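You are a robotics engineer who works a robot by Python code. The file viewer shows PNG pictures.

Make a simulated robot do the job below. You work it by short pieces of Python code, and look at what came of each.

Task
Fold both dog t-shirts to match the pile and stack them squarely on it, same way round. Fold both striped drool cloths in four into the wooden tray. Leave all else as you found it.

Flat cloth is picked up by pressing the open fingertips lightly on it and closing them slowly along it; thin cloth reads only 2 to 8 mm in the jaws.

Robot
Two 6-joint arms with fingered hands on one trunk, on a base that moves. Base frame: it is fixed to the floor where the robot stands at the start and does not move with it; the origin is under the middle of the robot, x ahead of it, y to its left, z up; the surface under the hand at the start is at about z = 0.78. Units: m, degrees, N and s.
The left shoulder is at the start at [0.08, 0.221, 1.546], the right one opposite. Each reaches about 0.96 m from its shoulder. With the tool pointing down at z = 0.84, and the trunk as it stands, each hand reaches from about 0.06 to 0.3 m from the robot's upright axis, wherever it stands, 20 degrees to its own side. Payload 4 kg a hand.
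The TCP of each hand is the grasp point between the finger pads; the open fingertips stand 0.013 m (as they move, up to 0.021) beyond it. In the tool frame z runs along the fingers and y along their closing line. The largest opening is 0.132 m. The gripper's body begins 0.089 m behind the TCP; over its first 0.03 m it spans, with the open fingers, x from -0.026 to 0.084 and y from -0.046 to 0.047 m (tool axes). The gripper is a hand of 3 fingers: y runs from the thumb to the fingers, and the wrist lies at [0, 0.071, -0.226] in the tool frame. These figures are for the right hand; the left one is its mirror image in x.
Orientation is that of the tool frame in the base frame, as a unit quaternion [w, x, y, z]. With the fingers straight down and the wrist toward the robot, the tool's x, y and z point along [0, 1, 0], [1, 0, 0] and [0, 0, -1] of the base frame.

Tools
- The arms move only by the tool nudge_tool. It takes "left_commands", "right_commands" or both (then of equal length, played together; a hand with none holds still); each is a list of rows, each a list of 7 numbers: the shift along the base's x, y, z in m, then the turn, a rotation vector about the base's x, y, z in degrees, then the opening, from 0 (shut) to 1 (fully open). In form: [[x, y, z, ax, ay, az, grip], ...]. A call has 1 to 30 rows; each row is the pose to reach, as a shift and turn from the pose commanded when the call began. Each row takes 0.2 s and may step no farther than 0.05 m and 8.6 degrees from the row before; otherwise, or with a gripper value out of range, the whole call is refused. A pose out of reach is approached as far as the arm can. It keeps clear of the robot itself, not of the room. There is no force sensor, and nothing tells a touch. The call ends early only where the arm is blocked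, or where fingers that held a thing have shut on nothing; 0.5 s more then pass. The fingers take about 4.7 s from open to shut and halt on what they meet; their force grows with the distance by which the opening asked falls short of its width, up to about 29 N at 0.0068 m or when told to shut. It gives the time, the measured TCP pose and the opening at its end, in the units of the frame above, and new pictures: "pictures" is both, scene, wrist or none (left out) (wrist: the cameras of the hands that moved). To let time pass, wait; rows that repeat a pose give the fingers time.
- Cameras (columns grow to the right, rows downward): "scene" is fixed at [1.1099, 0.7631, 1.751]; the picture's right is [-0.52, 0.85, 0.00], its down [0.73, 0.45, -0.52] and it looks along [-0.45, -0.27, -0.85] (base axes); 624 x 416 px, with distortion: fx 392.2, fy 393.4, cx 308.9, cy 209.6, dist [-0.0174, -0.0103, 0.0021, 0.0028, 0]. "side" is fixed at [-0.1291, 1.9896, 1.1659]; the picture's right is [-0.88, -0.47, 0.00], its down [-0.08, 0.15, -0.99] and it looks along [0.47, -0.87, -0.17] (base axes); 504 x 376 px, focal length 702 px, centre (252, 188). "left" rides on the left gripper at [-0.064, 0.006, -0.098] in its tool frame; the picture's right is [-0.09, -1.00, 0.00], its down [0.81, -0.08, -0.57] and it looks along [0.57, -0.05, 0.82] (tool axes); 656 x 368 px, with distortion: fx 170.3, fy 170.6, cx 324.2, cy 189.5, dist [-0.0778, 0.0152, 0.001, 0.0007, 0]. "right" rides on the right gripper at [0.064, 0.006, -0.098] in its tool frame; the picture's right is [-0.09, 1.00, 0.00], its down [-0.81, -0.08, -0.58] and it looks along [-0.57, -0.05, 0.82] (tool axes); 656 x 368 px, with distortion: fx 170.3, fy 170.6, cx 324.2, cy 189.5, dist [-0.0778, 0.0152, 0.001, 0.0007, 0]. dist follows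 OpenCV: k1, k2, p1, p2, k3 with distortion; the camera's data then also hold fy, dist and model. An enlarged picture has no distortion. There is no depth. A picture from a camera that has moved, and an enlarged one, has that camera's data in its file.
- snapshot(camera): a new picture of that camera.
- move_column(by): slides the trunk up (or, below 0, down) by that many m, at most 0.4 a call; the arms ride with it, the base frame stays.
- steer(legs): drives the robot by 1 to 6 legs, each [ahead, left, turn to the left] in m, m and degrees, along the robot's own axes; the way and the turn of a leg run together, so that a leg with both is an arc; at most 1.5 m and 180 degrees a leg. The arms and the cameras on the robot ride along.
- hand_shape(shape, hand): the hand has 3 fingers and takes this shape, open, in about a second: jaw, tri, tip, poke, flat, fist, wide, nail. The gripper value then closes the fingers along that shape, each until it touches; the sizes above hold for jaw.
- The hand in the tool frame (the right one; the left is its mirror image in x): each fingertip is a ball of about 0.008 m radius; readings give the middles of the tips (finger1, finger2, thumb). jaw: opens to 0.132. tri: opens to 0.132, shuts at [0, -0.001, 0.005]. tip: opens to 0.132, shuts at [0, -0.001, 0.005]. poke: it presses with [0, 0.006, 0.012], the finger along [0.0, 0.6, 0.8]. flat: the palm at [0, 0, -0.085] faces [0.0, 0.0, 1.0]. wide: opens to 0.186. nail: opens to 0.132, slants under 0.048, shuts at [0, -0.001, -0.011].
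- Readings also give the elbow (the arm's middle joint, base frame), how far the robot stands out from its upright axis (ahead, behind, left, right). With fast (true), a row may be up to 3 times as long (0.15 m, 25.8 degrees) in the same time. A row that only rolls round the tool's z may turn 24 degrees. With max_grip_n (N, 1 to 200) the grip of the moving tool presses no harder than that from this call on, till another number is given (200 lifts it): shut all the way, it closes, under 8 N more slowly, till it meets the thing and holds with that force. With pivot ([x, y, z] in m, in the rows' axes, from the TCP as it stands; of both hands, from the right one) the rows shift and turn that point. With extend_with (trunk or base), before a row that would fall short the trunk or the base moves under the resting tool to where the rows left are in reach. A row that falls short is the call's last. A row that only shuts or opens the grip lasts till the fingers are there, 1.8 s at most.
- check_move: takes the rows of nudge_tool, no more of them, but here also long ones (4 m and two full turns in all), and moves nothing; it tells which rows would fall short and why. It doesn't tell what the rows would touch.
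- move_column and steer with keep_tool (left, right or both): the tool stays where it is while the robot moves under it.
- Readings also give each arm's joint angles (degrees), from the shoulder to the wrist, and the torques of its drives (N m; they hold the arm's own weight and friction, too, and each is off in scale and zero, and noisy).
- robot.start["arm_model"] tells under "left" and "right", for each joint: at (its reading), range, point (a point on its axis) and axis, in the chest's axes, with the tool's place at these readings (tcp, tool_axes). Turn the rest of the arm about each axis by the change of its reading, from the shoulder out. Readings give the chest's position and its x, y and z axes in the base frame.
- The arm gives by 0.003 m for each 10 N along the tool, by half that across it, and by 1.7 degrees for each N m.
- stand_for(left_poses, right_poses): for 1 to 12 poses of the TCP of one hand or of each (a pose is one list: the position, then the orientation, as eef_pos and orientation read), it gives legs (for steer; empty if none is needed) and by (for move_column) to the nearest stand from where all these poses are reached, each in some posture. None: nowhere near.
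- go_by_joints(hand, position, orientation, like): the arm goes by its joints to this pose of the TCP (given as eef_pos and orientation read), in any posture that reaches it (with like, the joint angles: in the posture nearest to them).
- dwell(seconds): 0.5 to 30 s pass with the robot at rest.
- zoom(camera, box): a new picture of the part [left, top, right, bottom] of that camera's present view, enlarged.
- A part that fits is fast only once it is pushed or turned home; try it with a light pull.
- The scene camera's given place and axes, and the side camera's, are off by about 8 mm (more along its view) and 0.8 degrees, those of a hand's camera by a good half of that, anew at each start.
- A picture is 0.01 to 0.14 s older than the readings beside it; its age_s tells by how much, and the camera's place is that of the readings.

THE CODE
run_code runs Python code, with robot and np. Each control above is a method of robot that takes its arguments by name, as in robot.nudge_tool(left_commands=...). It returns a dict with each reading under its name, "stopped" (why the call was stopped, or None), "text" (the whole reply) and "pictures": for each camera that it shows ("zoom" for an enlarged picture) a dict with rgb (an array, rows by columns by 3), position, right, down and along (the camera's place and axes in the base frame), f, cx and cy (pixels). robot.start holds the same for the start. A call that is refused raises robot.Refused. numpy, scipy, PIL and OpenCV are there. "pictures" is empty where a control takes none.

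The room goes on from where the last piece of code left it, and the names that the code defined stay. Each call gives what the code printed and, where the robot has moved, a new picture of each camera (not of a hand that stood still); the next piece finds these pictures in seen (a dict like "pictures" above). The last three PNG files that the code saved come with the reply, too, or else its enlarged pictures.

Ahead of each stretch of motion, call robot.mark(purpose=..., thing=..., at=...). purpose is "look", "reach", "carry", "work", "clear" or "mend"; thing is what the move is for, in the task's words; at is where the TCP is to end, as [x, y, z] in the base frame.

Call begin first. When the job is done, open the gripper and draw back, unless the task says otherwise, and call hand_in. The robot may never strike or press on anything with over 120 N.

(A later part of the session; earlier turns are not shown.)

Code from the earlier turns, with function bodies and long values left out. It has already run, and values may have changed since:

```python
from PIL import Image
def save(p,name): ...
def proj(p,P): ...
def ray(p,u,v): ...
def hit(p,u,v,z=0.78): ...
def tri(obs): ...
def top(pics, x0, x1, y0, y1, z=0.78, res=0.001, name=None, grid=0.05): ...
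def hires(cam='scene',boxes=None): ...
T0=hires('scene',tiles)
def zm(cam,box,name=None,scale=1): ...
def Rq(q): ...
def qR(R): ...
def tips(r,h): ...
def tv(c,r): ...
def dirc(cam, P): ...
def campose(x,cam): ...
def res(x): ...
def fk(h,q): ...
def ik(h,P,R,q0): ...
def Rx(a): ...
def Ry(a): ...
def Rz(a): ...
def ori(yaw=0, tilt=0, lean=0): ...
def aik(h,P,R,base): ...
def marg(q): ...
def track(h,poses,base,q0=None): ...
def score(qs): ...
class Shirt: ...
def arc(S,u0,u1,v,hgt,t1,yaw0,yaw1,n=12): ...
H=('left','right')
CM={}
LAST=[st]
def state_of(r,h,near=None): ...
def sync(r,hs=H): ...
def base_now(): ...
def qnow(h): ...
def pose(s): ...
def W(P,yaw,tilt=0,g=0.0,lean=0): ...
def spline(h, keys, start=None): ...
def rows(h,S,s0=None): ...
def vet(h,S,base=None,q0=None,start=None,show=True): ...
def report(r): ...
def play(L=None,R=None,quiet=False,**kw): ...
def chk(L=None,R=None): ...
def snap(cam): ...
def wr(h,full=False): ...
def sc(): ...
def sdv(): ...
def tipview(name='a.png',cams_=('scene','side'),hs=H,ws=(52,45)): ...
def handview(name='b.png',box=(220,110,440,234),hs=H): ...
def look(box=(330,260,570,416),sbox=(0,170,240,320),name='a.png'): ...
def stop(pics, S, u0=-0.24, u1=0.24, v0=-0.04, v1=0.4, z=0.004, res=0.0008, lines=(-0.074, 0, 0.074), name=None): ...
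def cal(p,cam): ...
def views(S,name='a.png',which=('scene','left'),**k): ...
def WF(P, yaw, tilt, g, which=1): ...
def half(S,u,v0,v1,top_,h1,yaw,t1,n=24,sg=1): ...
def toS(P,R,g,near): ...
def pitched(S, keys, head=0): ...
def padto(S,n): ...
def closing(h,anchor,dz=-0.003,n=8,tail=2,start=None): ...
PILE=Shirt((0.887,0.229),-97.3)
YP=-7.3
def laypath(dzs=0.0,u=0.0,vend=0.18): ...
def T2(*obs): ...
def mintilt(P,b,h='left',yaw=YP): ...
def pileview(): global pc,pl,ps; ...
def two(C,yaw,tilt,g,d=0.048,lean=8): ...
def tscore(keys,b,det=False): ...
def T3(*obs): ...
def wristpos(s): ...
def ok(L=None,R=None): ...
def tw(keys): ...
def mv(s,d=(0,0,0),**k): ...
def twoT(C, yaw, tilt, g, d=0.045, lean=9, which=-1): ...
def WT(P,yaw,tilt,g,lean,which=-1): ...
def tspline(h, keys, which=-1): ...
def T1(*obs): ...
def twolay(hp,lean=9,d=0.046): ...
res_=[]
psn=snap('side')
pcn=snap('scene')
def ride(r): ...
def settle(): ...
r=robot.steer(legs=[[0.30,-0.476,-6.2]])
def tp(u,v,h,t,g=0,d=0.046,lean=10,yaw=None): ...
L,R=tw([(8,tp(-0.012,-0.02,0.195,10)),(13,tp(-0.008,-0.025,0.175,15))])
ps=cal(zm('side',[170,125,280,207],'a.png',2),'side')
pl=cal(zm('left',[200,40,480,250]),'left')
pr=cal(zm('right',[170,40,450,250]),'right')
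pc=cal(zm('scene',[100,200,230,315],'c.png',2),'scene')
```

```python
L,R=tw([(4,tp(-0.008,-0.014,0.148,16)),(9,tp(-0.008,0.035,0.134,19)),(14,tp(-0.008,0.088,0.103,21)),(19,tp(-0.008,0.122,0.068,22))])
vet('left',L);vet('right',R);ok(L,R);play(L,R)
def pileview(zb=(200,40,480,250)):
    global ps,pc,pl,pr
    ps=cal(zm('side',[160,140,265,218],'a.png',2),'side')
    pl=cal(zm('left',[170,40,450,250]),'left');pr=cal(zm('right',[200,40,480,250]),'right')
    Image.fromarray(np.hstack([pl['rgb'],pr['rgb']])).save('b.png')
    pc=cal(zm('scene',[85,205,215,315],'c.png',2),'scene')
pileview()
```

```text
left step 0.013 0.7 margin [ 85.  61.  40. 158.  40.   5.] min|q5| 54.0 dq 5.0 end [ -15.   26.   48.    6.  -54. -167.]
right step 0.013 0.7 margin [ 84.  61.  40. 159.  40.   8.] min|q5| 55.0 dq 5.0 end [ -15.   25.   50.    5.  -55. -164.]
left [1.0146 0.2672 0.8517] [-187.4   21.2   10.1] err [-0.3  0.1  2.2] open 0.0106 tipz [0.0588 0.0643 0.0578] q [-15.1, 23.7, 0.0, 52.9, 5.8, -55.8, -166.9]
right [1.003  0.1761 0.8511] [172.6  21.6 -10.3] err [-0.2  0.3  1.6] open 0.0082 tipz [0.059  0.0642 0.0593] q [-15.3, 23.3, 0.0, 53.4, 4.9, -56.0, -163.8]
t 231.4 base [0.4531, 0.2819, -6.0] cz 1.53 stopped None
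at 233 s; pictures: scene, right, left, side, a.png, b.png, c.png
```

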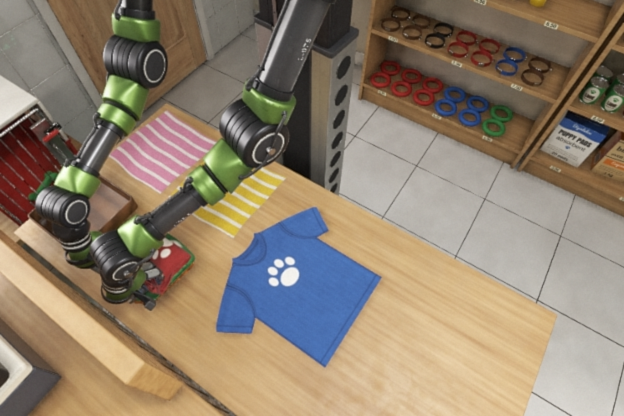

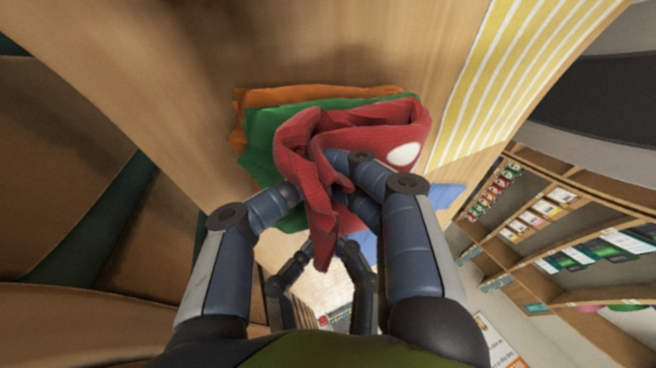

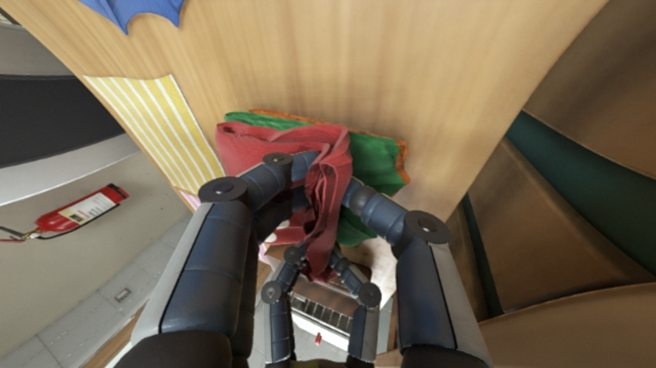

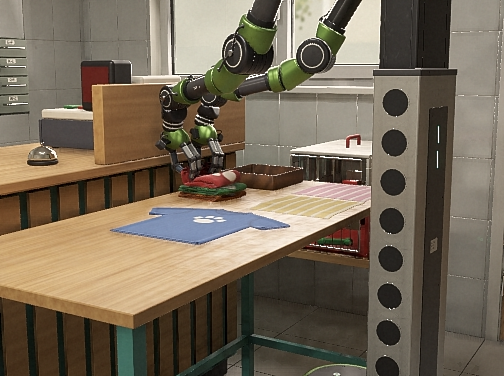

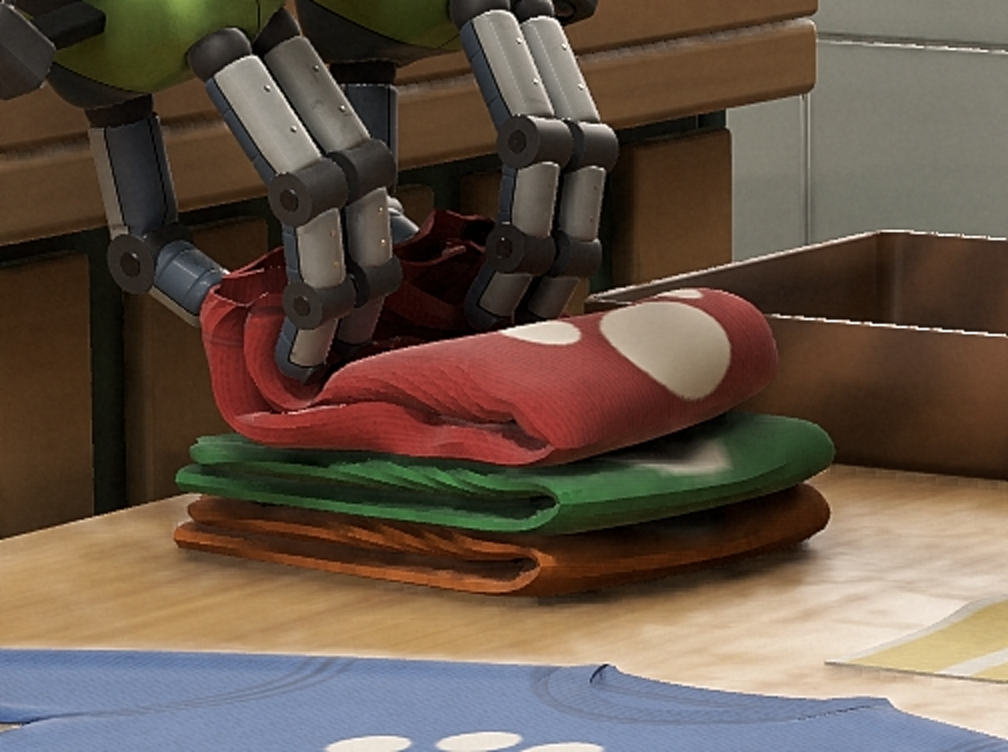

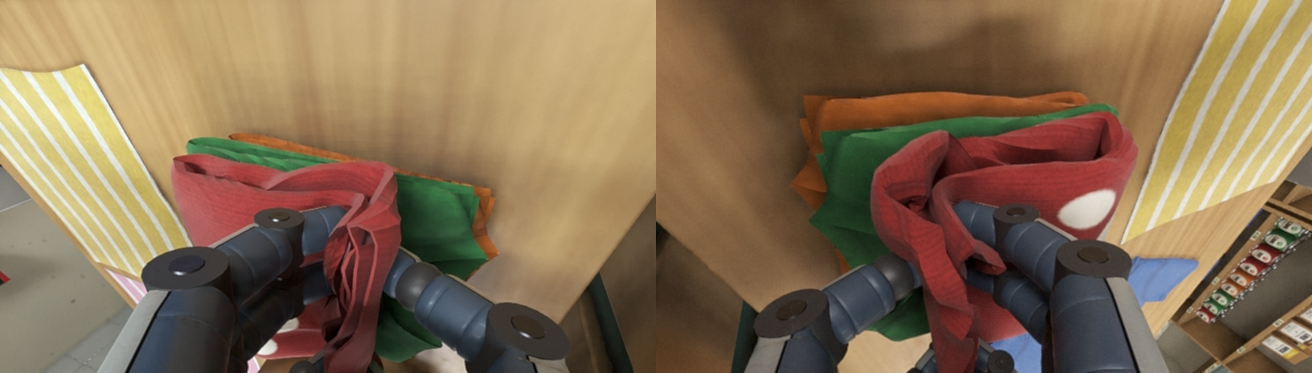

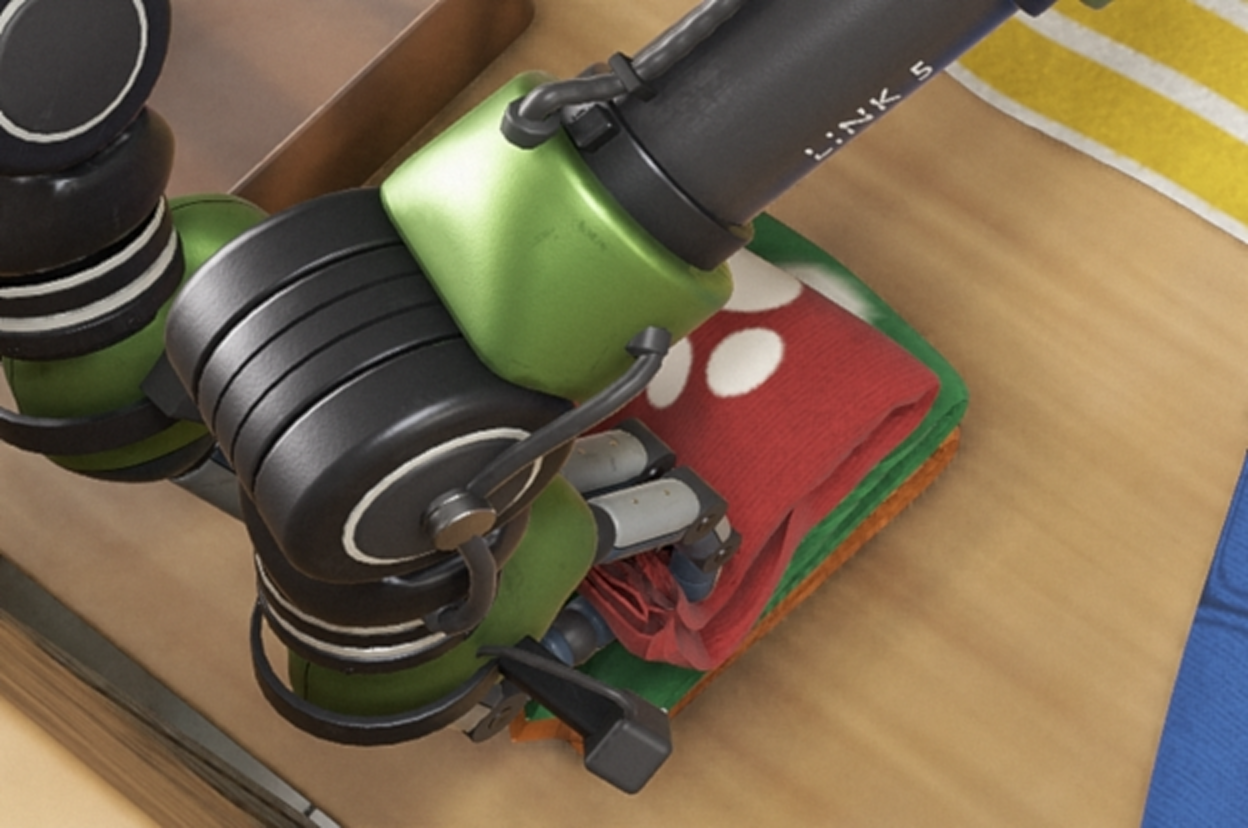

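```python
robot.mark(purpose='clear',thing='red dog t-shirt on the pile',at=PILE.P(-0.054,0.15,0.08).tolist())
def tpf(u,v,h,t,g,d=0.046,lean=10,which=1): return twoT(PILE.P(u,v,h),180+YP,t,g,d,lean,which)
def twt(keys,which=1):
    def bc(s):
        s=s.copy();s[:3]+=pose(s)[1]@np.array([0,which*(s[6]/2+0.0085),0.005 if which>0 else 0.004]);return s
    return tspline('left',[(k,bc(a[0])) for k,a in keys],which),tspline('right',[(k,bc(a[1])) for k,a in keys],which)
print([PILE.uv(t).round(3) for t in tips(LAST[0],'left')])
L,R=twt([(11,tpf(-0.008,0.116,0.068,6,0.058))])
vet('left',L);vet('right',R);ok(L,R);play(L,R);pileview()
```

```text
[array([-0.066,  0.11 ]), array([-0.042,  0.111]), array([-0.054,  0.13 ])]
left step 0.004 2.2 margin [ 91.  85.  46. 158.  61.   5.] min|q5| 42.0 dq 2.0 end [ -16.   19.   58.   -1.  -42. -162.]
right step 0.004 2.2 margin [ 91.  84.  48. 159.  60.   8.] min|q5| 42.0 dq 2.0 end [ -16.   18.   60.   -3.  -42. -158.]
left [1.0458 0.2636 0.8519] [-187.7    5.5   10.1] err [-0.7  0.4  1.4] open 0.0566 tipz [0.0586 0.0627 0.0548] q [-16.1, 17.5, 0.0, 61.5, -0.2, -43.1, -162.1]
right [1.0345 0.1725 0.852 ] [172.8   5.7 -10.4] err [-0.2  0.9  1.5] open 0.0574 tipz [0.0597 0.0641 0.0552] q [-16.5, 17.1, 0.0, 62.0, -2.5, -43.5, -157.9]
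t 236.8 base [0.4531, 0.2819, -6.0] cz 1.53 stopped None
at 237 s; pictures: scene, right, left, side, a.png, b.png, c.png
```

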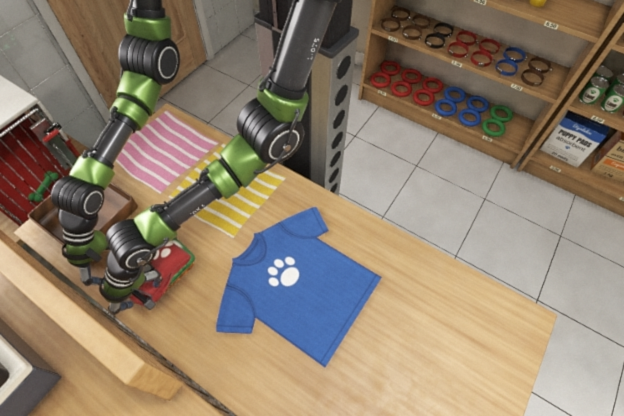

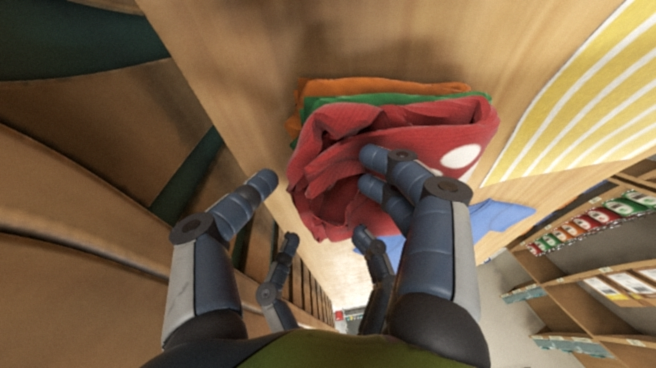

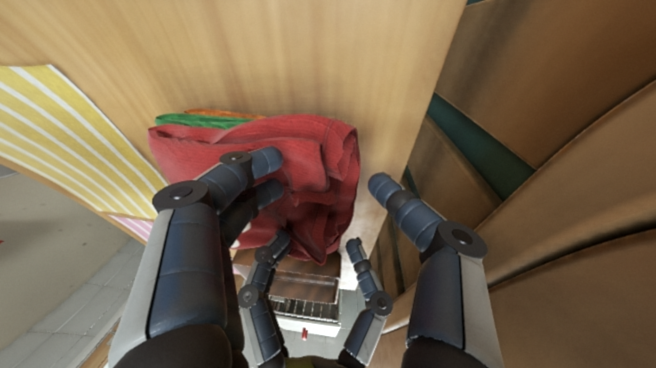

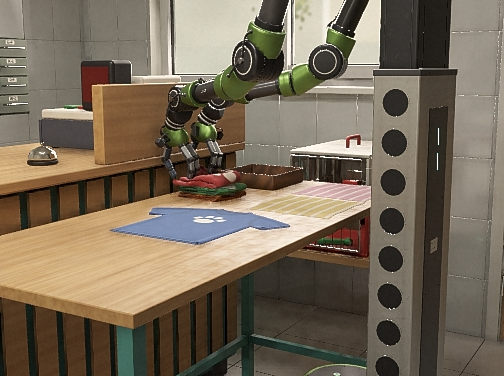

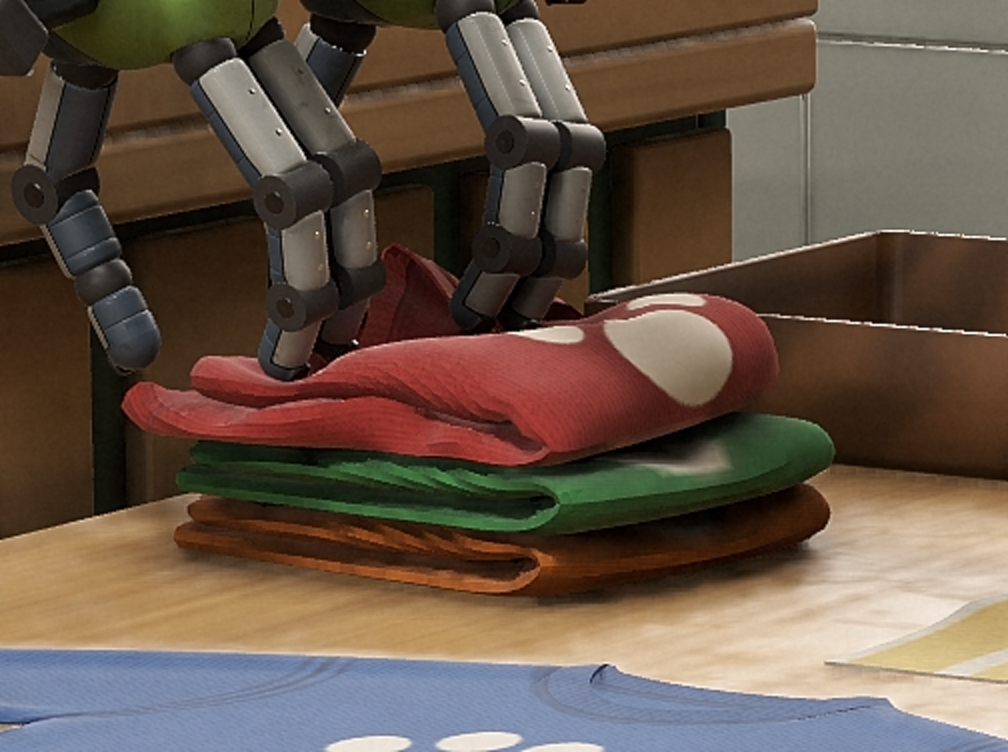

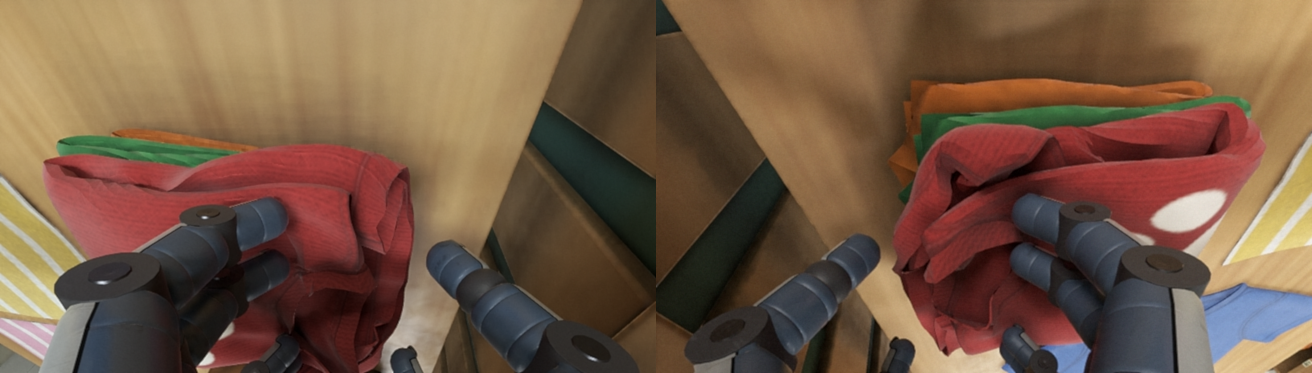

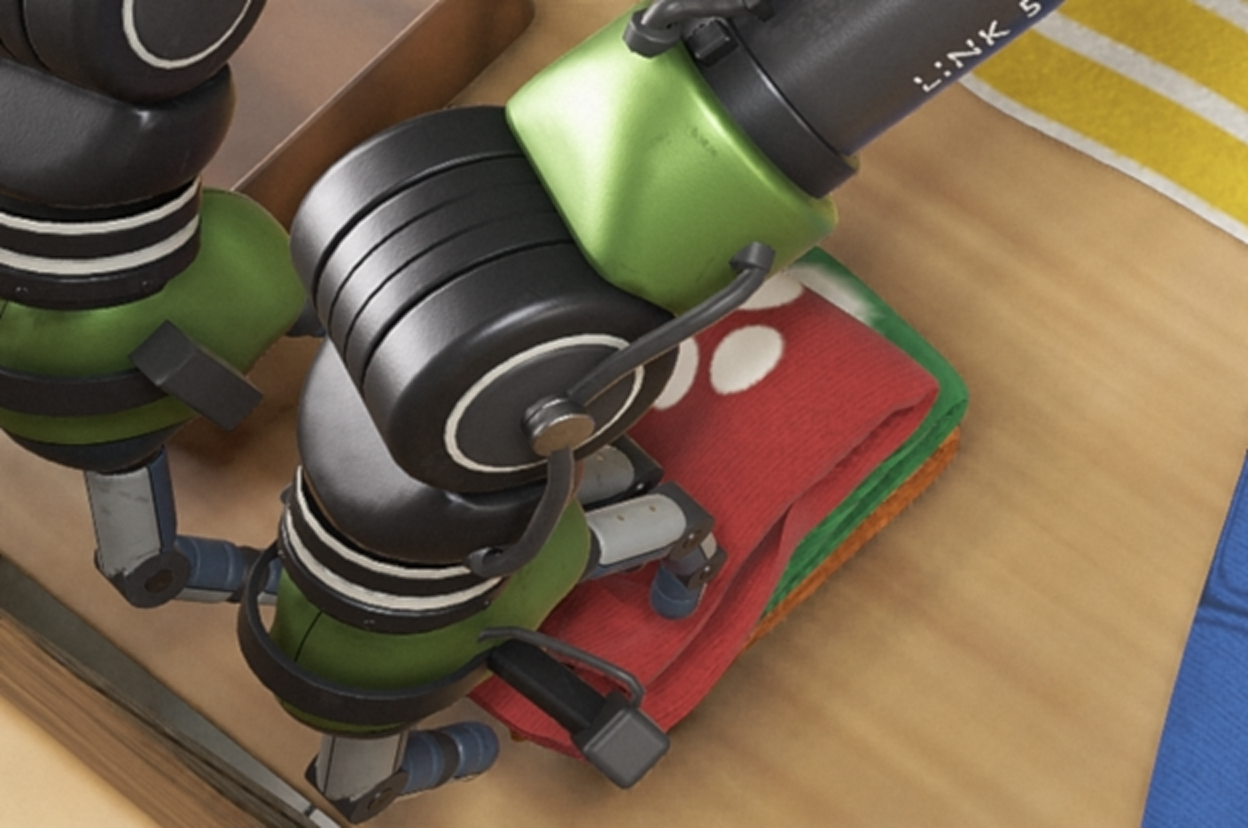

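```python
a1=tpf(-0.008,0.128,0.078,-2,0.052);a2=tpf(-0.008,0.145,0.072,-8,0.046);a3=tpf(-0.008,0.148,0.056,-10,0.046);a4=tpf(-0.008,0.14,0.10,-10,0.046)
l1=tpf(-0.012,0.112,0.10,0,0.05);l2=tpf(-0.03,0.09,0.135,-5,0.046)
L,R=twt([(4,(l1[0],a1[1])),(7,(l2[0],a2[1])),(11,(l2[0],a3[1])),(13,(l2[0],a3[1])),(18,(l2[0],a4[1])),(26,(tpf(-0.06,-0.02,0.17,-8,0.04)[0],tpf(0.02,-0.02,0.17,-8,0.04)[1]))])
vet('left',L);vet('right',R);ok(L,R);play(L,R);pileview()
```

```text
left step 0.023 2.1 margin [ 90.  50.  33. 157.  65.  10.] min|q5| 42.0 dq 7.0 end [ -17.  -16.  114.   -7.  -49. -158.]
right step 0.032 2.6 margin [ 84.  51.  34. 145.  64.  14.] min|q5| 27.0 dq 7.0 end [ -23.  -15.  113.  -15.  -51. -147.]
left [0.9079 0.3352 0.9621] [-187.3   -8.4   10. ] err [-0.2  0.5  1.8] open 0.0405 tipz [0.1601 0.165  0.1724] q [-16.7, -16.6, 0.0, 115.0, -6.6, -49.6, -158.0]
right [0.8859 0.1615 0.9621] [172.7  -8.5 -10.6] err [0.  0.5 1.8] open 0.041 tipz [0.1612 0.1657 0.1732] q [-23.6, -15.7, 0.0, 114.2, -15.0, -51.1, -146.2]
t 243.1 base [0.4531, 0.2818, -6.0] cz 1.53 stopped None
at 243 s; pictures: scene, right, left, side, a.png, b.png, c.png
```

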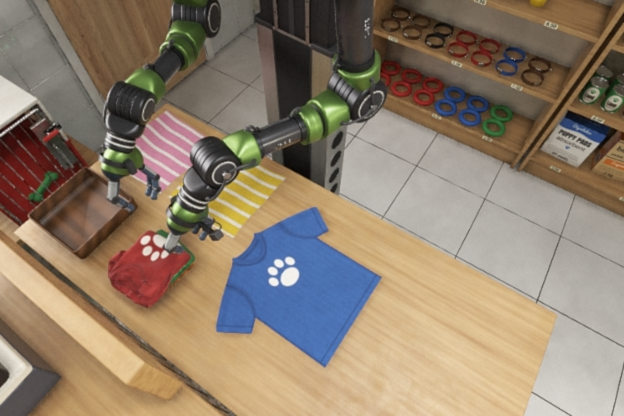

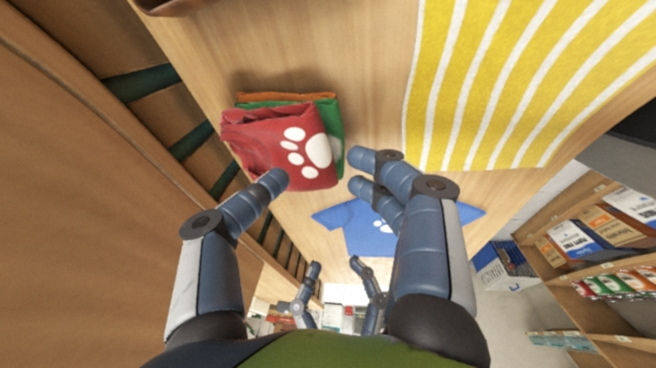

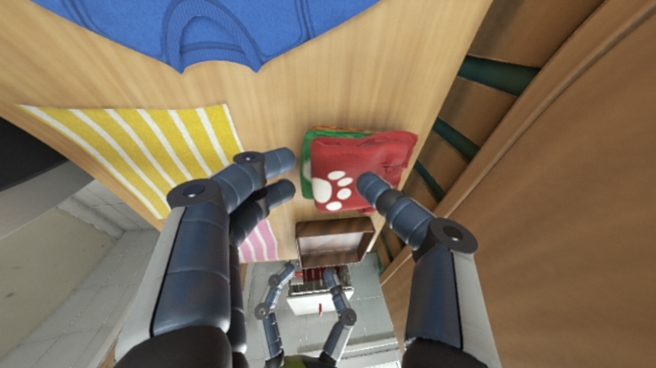

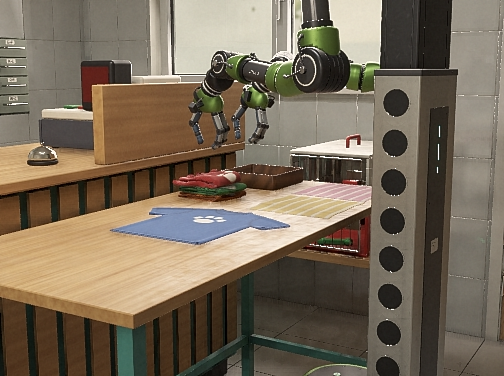

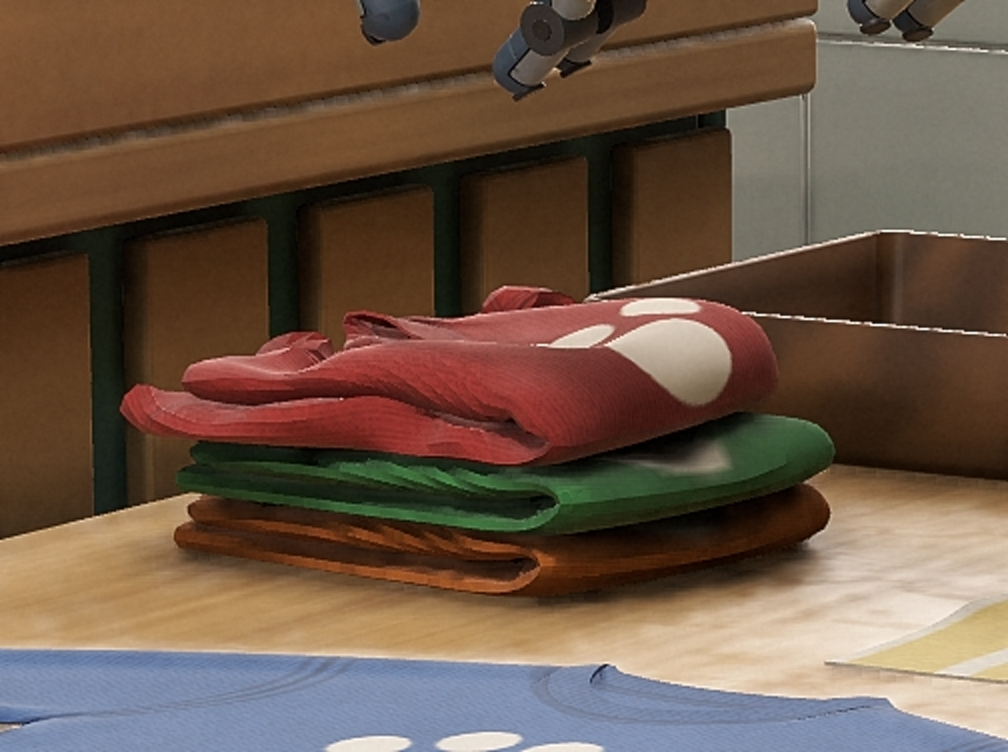

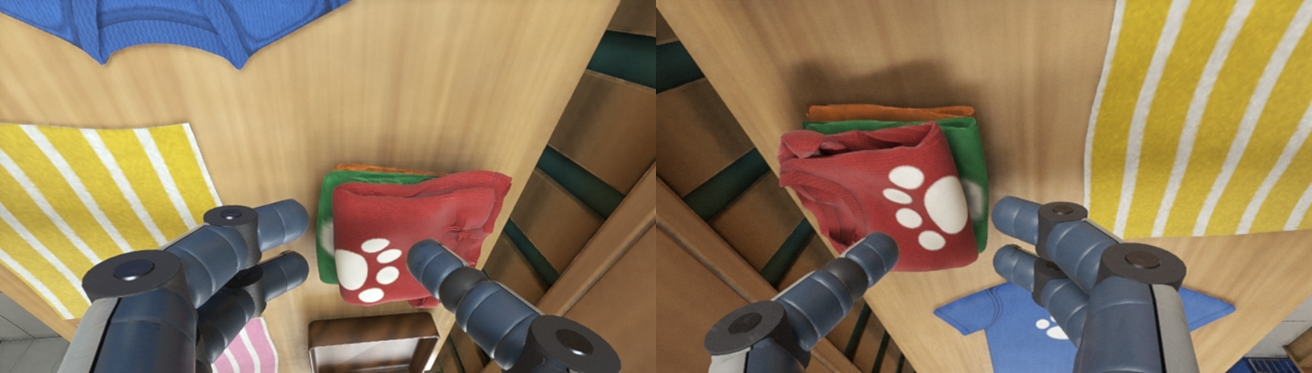

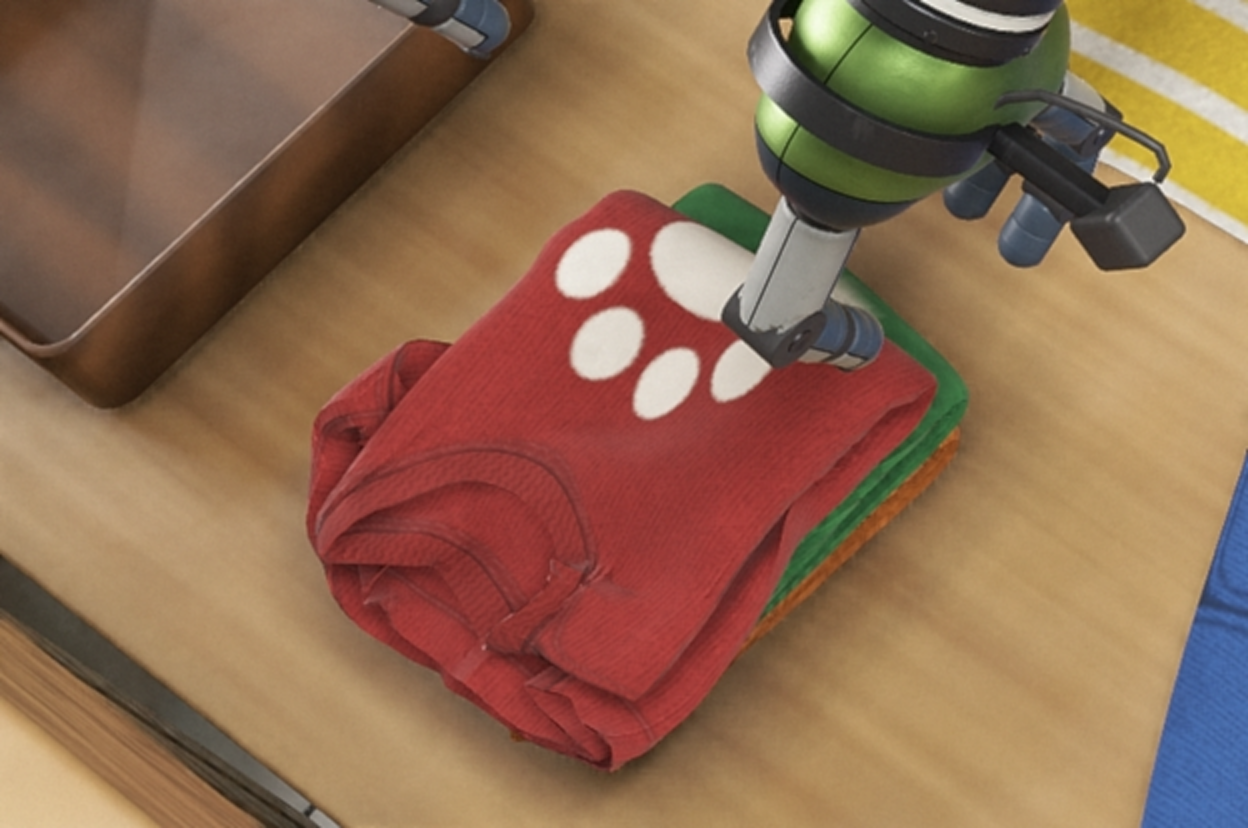

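```python
def pilemap(z,name='a.png',which=('scene','left','right'),old=True):
    f={'scene':lambda:[cal(zm('scene',[85,205,215,315]),'scene')],'left':lambda:wr('left'),'right':lambda:wr('right')}
    k=dict(u0=-0.11,u1=0.11,v0=-0.03,v1=0.21,res=0.0006,lines=(-0.0725,0.0725))
    ims=[np.rot90(stop(f[w](),PILE,z=z,**k),-1) for w in which]
    if old: ims.append(np.rot90(stop([cal(p,'scene') for p in T0],PILE,z=0.031,**k),-1))
    Image.fromarray(np.hstack(ims)).save(name)
pilemap(0.056)
print(T2((ps,662,308),(pc,595,262)),T2((ps,190,368),(pc,635,697)),T2((ps,125,405),(pc,615,767)),T2((ps,548,452),(pc,937,385)),T2((ps,490,298),(pc,330,420)),T2((ps,348,316),(pc,322,555)))
```

```text
(array([0.047, 0.056]), np.float64(0.073), array([0.0009, 0.0009])) (array([-0.077,  0.146]), np.float64(0.061), array([0.0021, 0.0021])) (array([-0.085,  0.165]), np.float64(0.049), array([0.0013, 0.0013])) (array([-0.066,  0.011]), np.float64(0.048), array([0.0003, 0.0003])) (array([0.074, 0.148]), np.float64(0.065), array([0.0011, 0.0011])) (array([0.039, 0.179]), np.float64(0.061), array([0.001, 0.001]))
at 243 s; pictures: a.png
```

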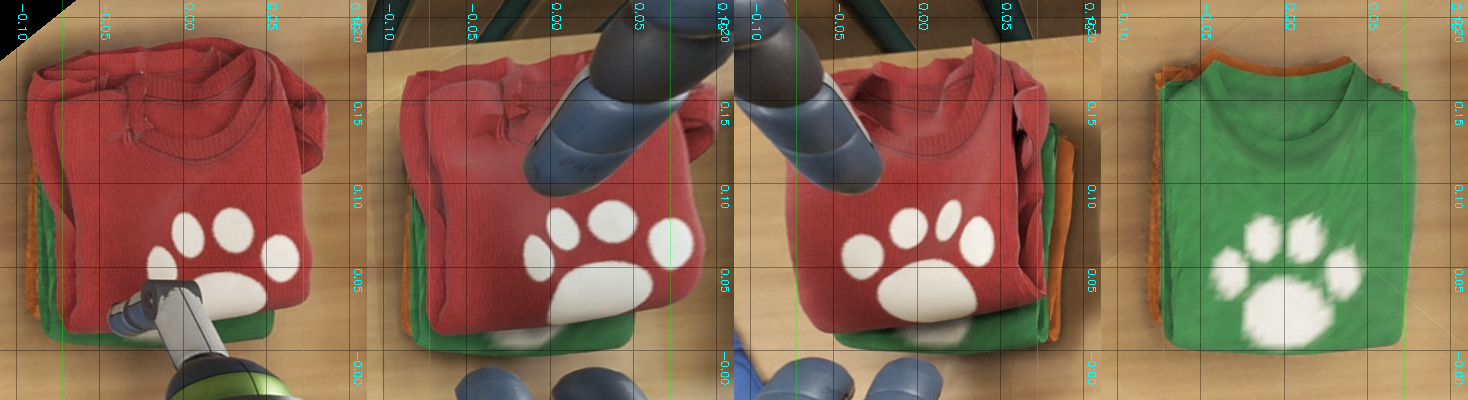

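```python
robot.mark(purpose='carry',thing='red dog t-shirt, square it on the pile',at=PILE.P(-0.04,0.083,0.06).tolist())
def tq(u,v,h,dyaw=0,g=0.056,d=0.042): return two(PILE.P(u,v,h),180+YP+dyaw,0,g,d,9)
L,R=tw([(8,tq(-0.003,0.095,0.11,5)),(14,tq(-0.003,0.095,0.060,5))])
vet('left',L);vet('right',R);ok(L,R);r=play(L,R)
for h in H: print(r[h+'_fingertips'])
pileview()
```

```text
left step 0.022 1.6 margin [ 85.  50.  33. 148.  63.  14.] min|q5| 41.0 dq 5.0 end [ -22.    6.   74.  -16.  -41. -143.]
right step 0.021 1.9 margin [ 84.  51.  34. 149.  63.  12.] min|q5| 39.0 dq 5.0 end [ -19.    6.   74.   -5.  -39. -159.]
left [0.9828 0.2621 0.8453] [-182.6   -0.8    9. ] err [-0.5  0.2  3.8] open 0.0557 tipz [0.048  0.0521 0.0514] q [-22.3, 4.6, 0.0, 76.3, -15.7, -41.4, -142.7]
right [0.9799 0.1785 0.8447] [177.7  -0.5  -9.2] err [-0.   0.6  3.2] open 0.0555 tipz [0.0483 0.0509 0.0524] q [-19.5, 5.4, 0.0, 75.2, -5.4, -39.5, -157.9]
t 246.2 base [0.4531, 0.2818, -6.0] cz 1.5302 stopped None
[[-0.0124, 0.0343, 0.0055], [0.0125, 0.0345, 0.0053], [-0.0002, -0.0373, 0.0049]]
[[0.0126, 0.0354, 0.0046], [-0.0114, 0.036, 0.0059], [0.0002, -0.0369, 0.0032]]
at 246 s; pictures: scene, right, left, side, a.png, b.png, c.png
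```

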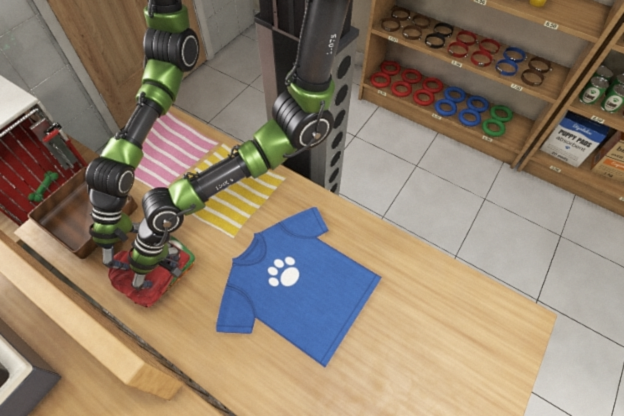

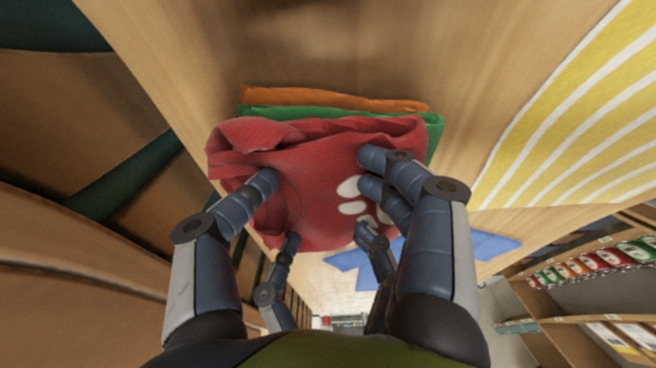

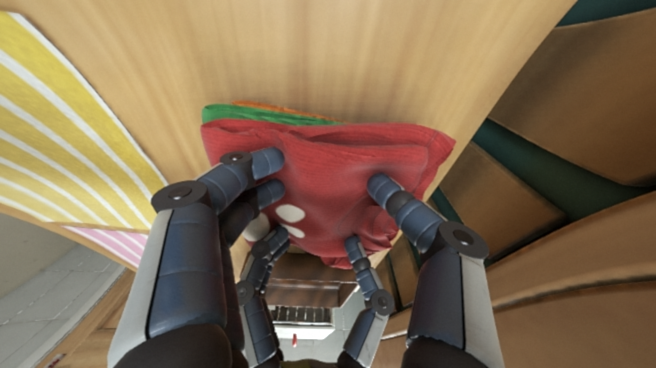

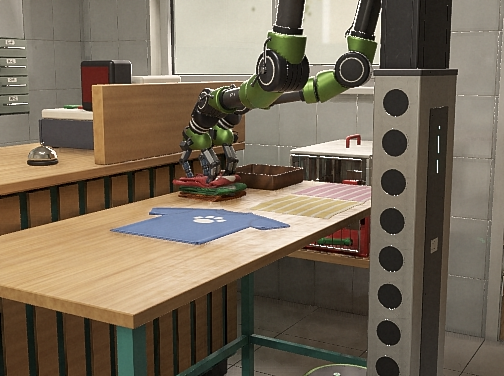

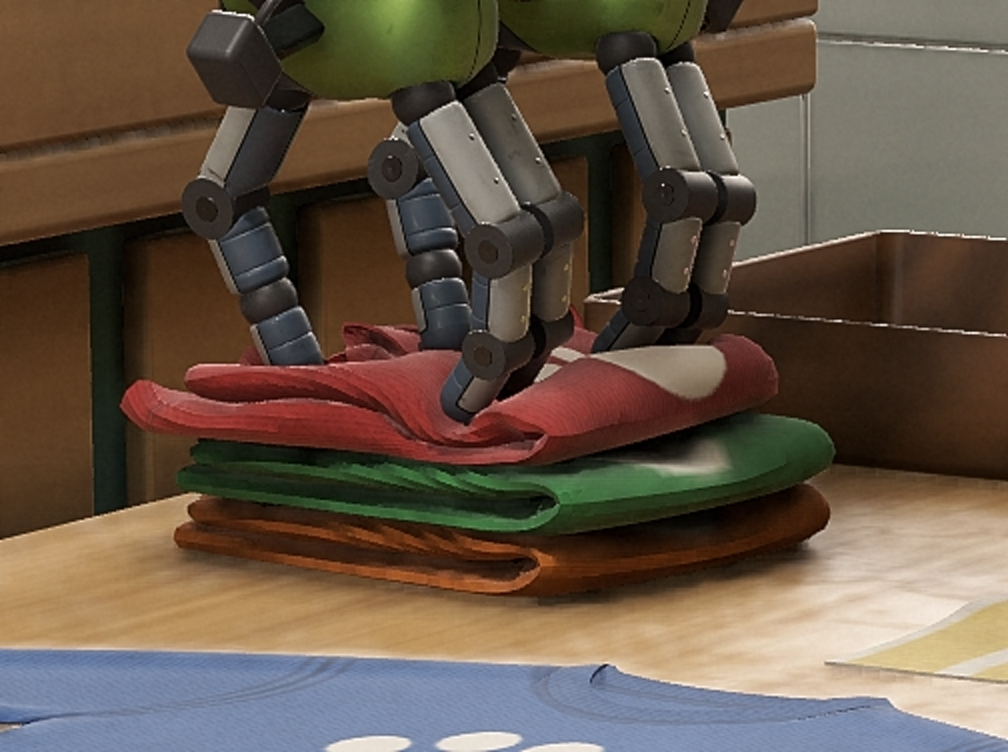

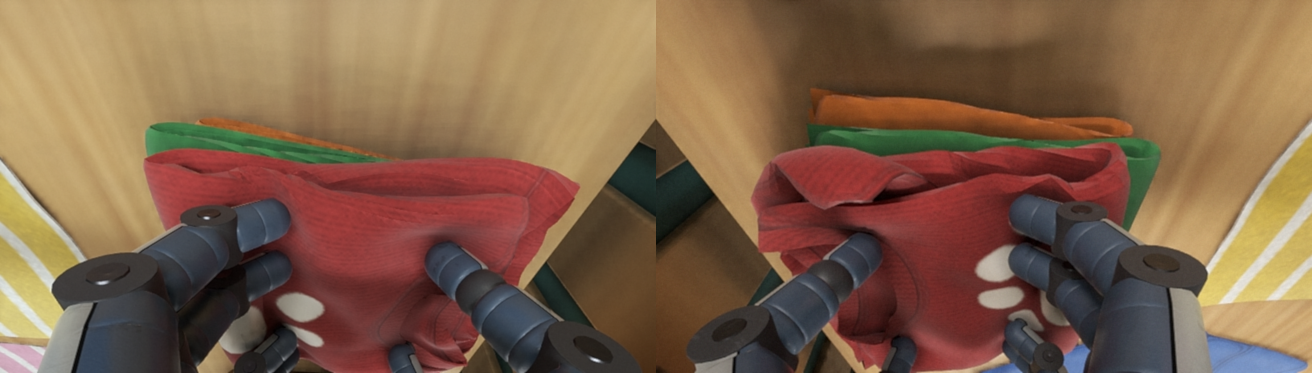

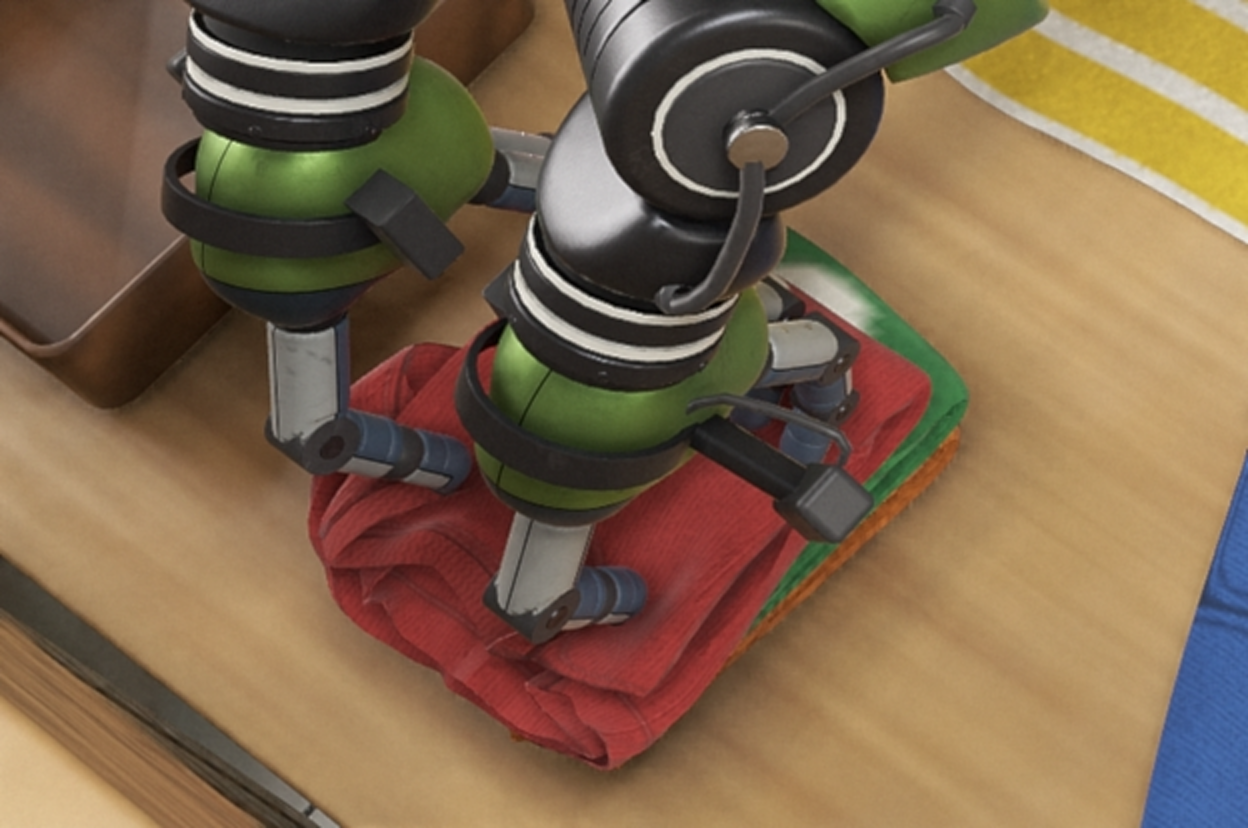

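```python
import inspect
pileview()
```

```text
at 246 s; pictures: a.png, b.png, c.png
```

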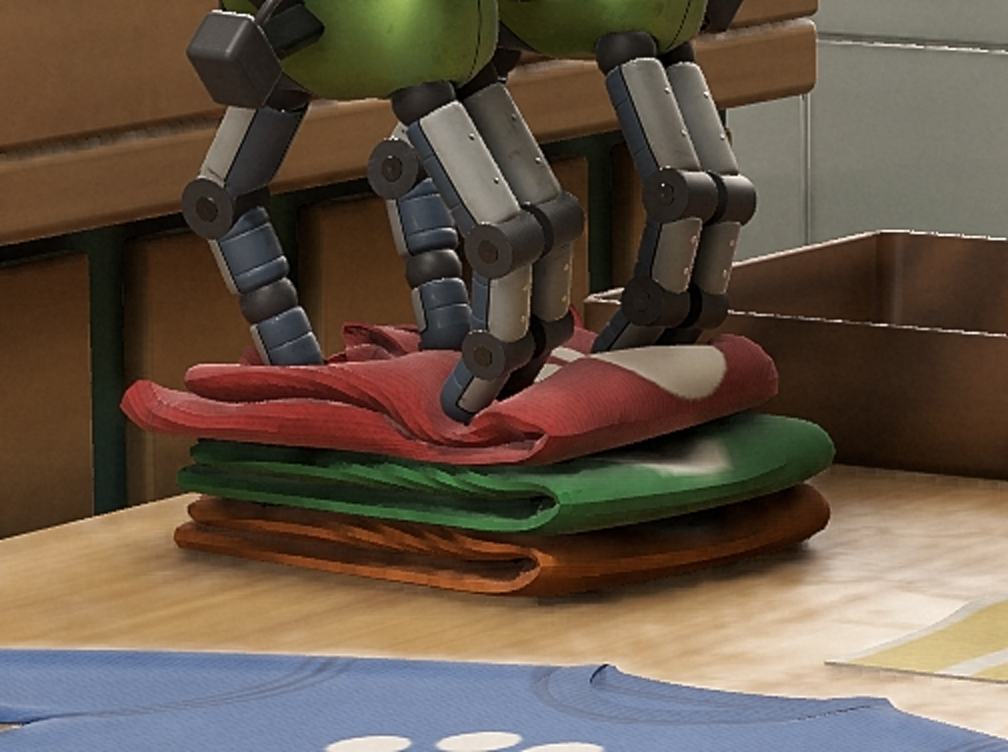

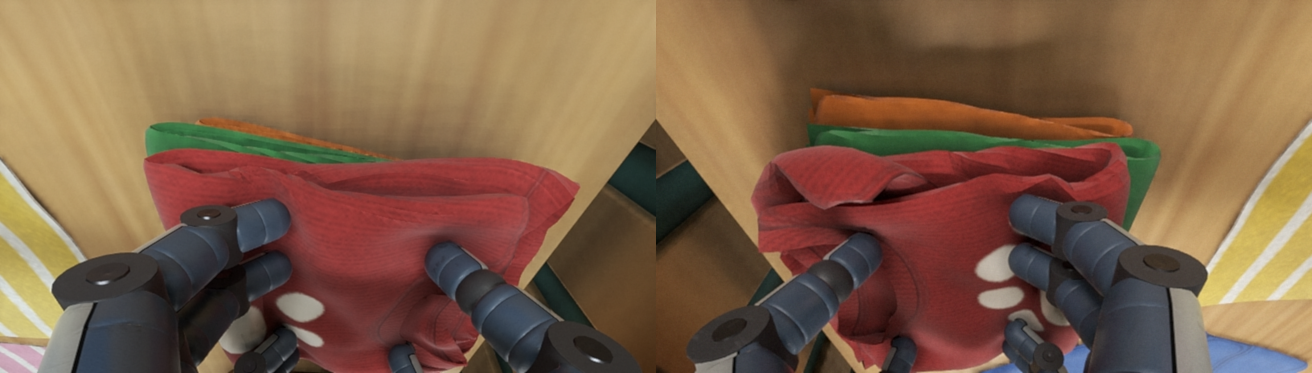

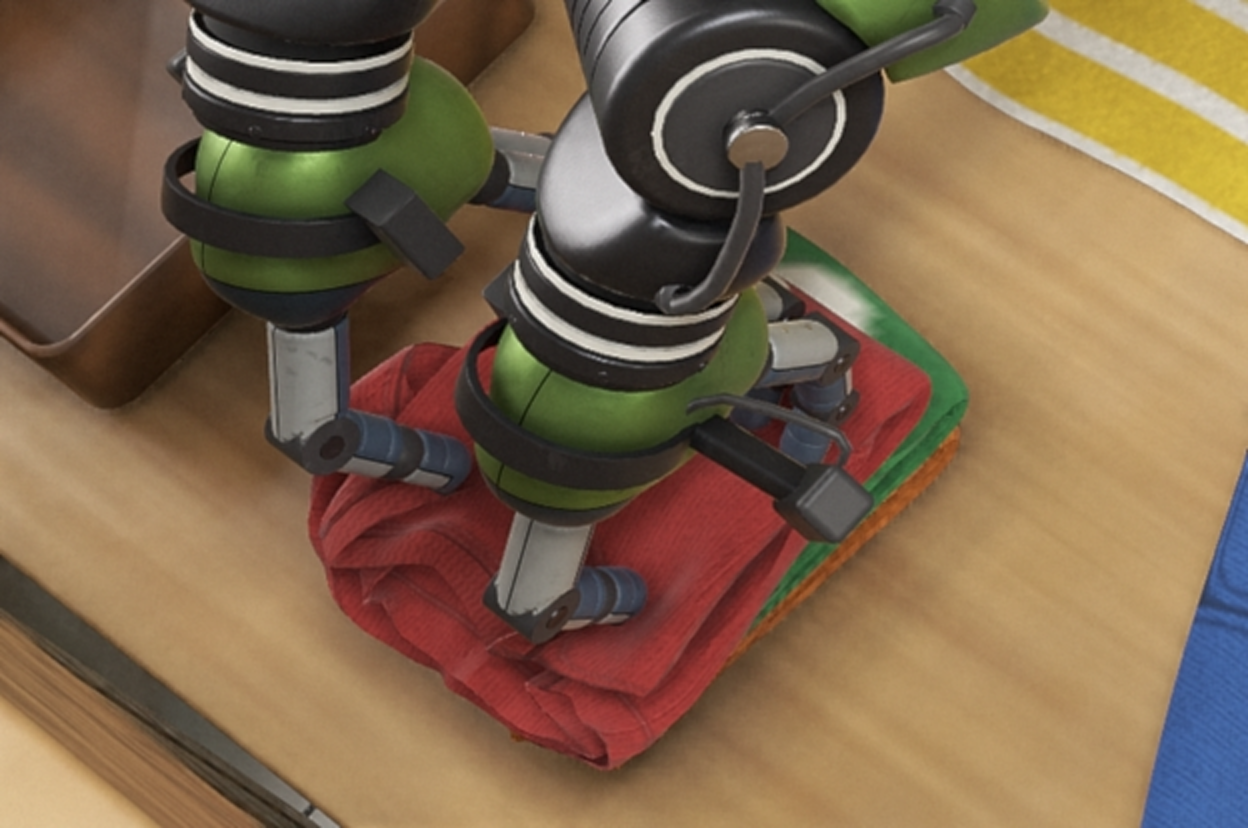

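```python
robot.mark(purpose='work',thing='red dog t-shirt (square it on the pile)',at=list(PILE.P(0.002,0.082,0.060)))
L,R=tw([(5,tq(0.002,0.082,0.060,-1))])
ok(L,R);play(L,R)
pileview()
```

```text
left [0.9753 0.2578 0.8453] [-188.5   -0.5    9.1] err [ 1.2 -0.4  3.8] open 0.0552 tipz [0.0488 0.053  0.0513] q [-22.1, 4.0, 0.0, 77.2, -9.5, -40.4, -151.9]
right [0.9636 0.1761 0.8441] [172.   -0.4  -9.4] err [1.6 1.1 2.6] open 0.0557 tipz [0.0478 0.0497 0.0517] q [-20.8, 2.5, 0.0, 78.7, -12.2, -41.1, -147.5]
t 247.9 base [0.4531, 0.2819, -6.0] cz 1.53 stopped None
at 250 s; pictures: scene, right, left, side, a.png, b.png, c.png
```

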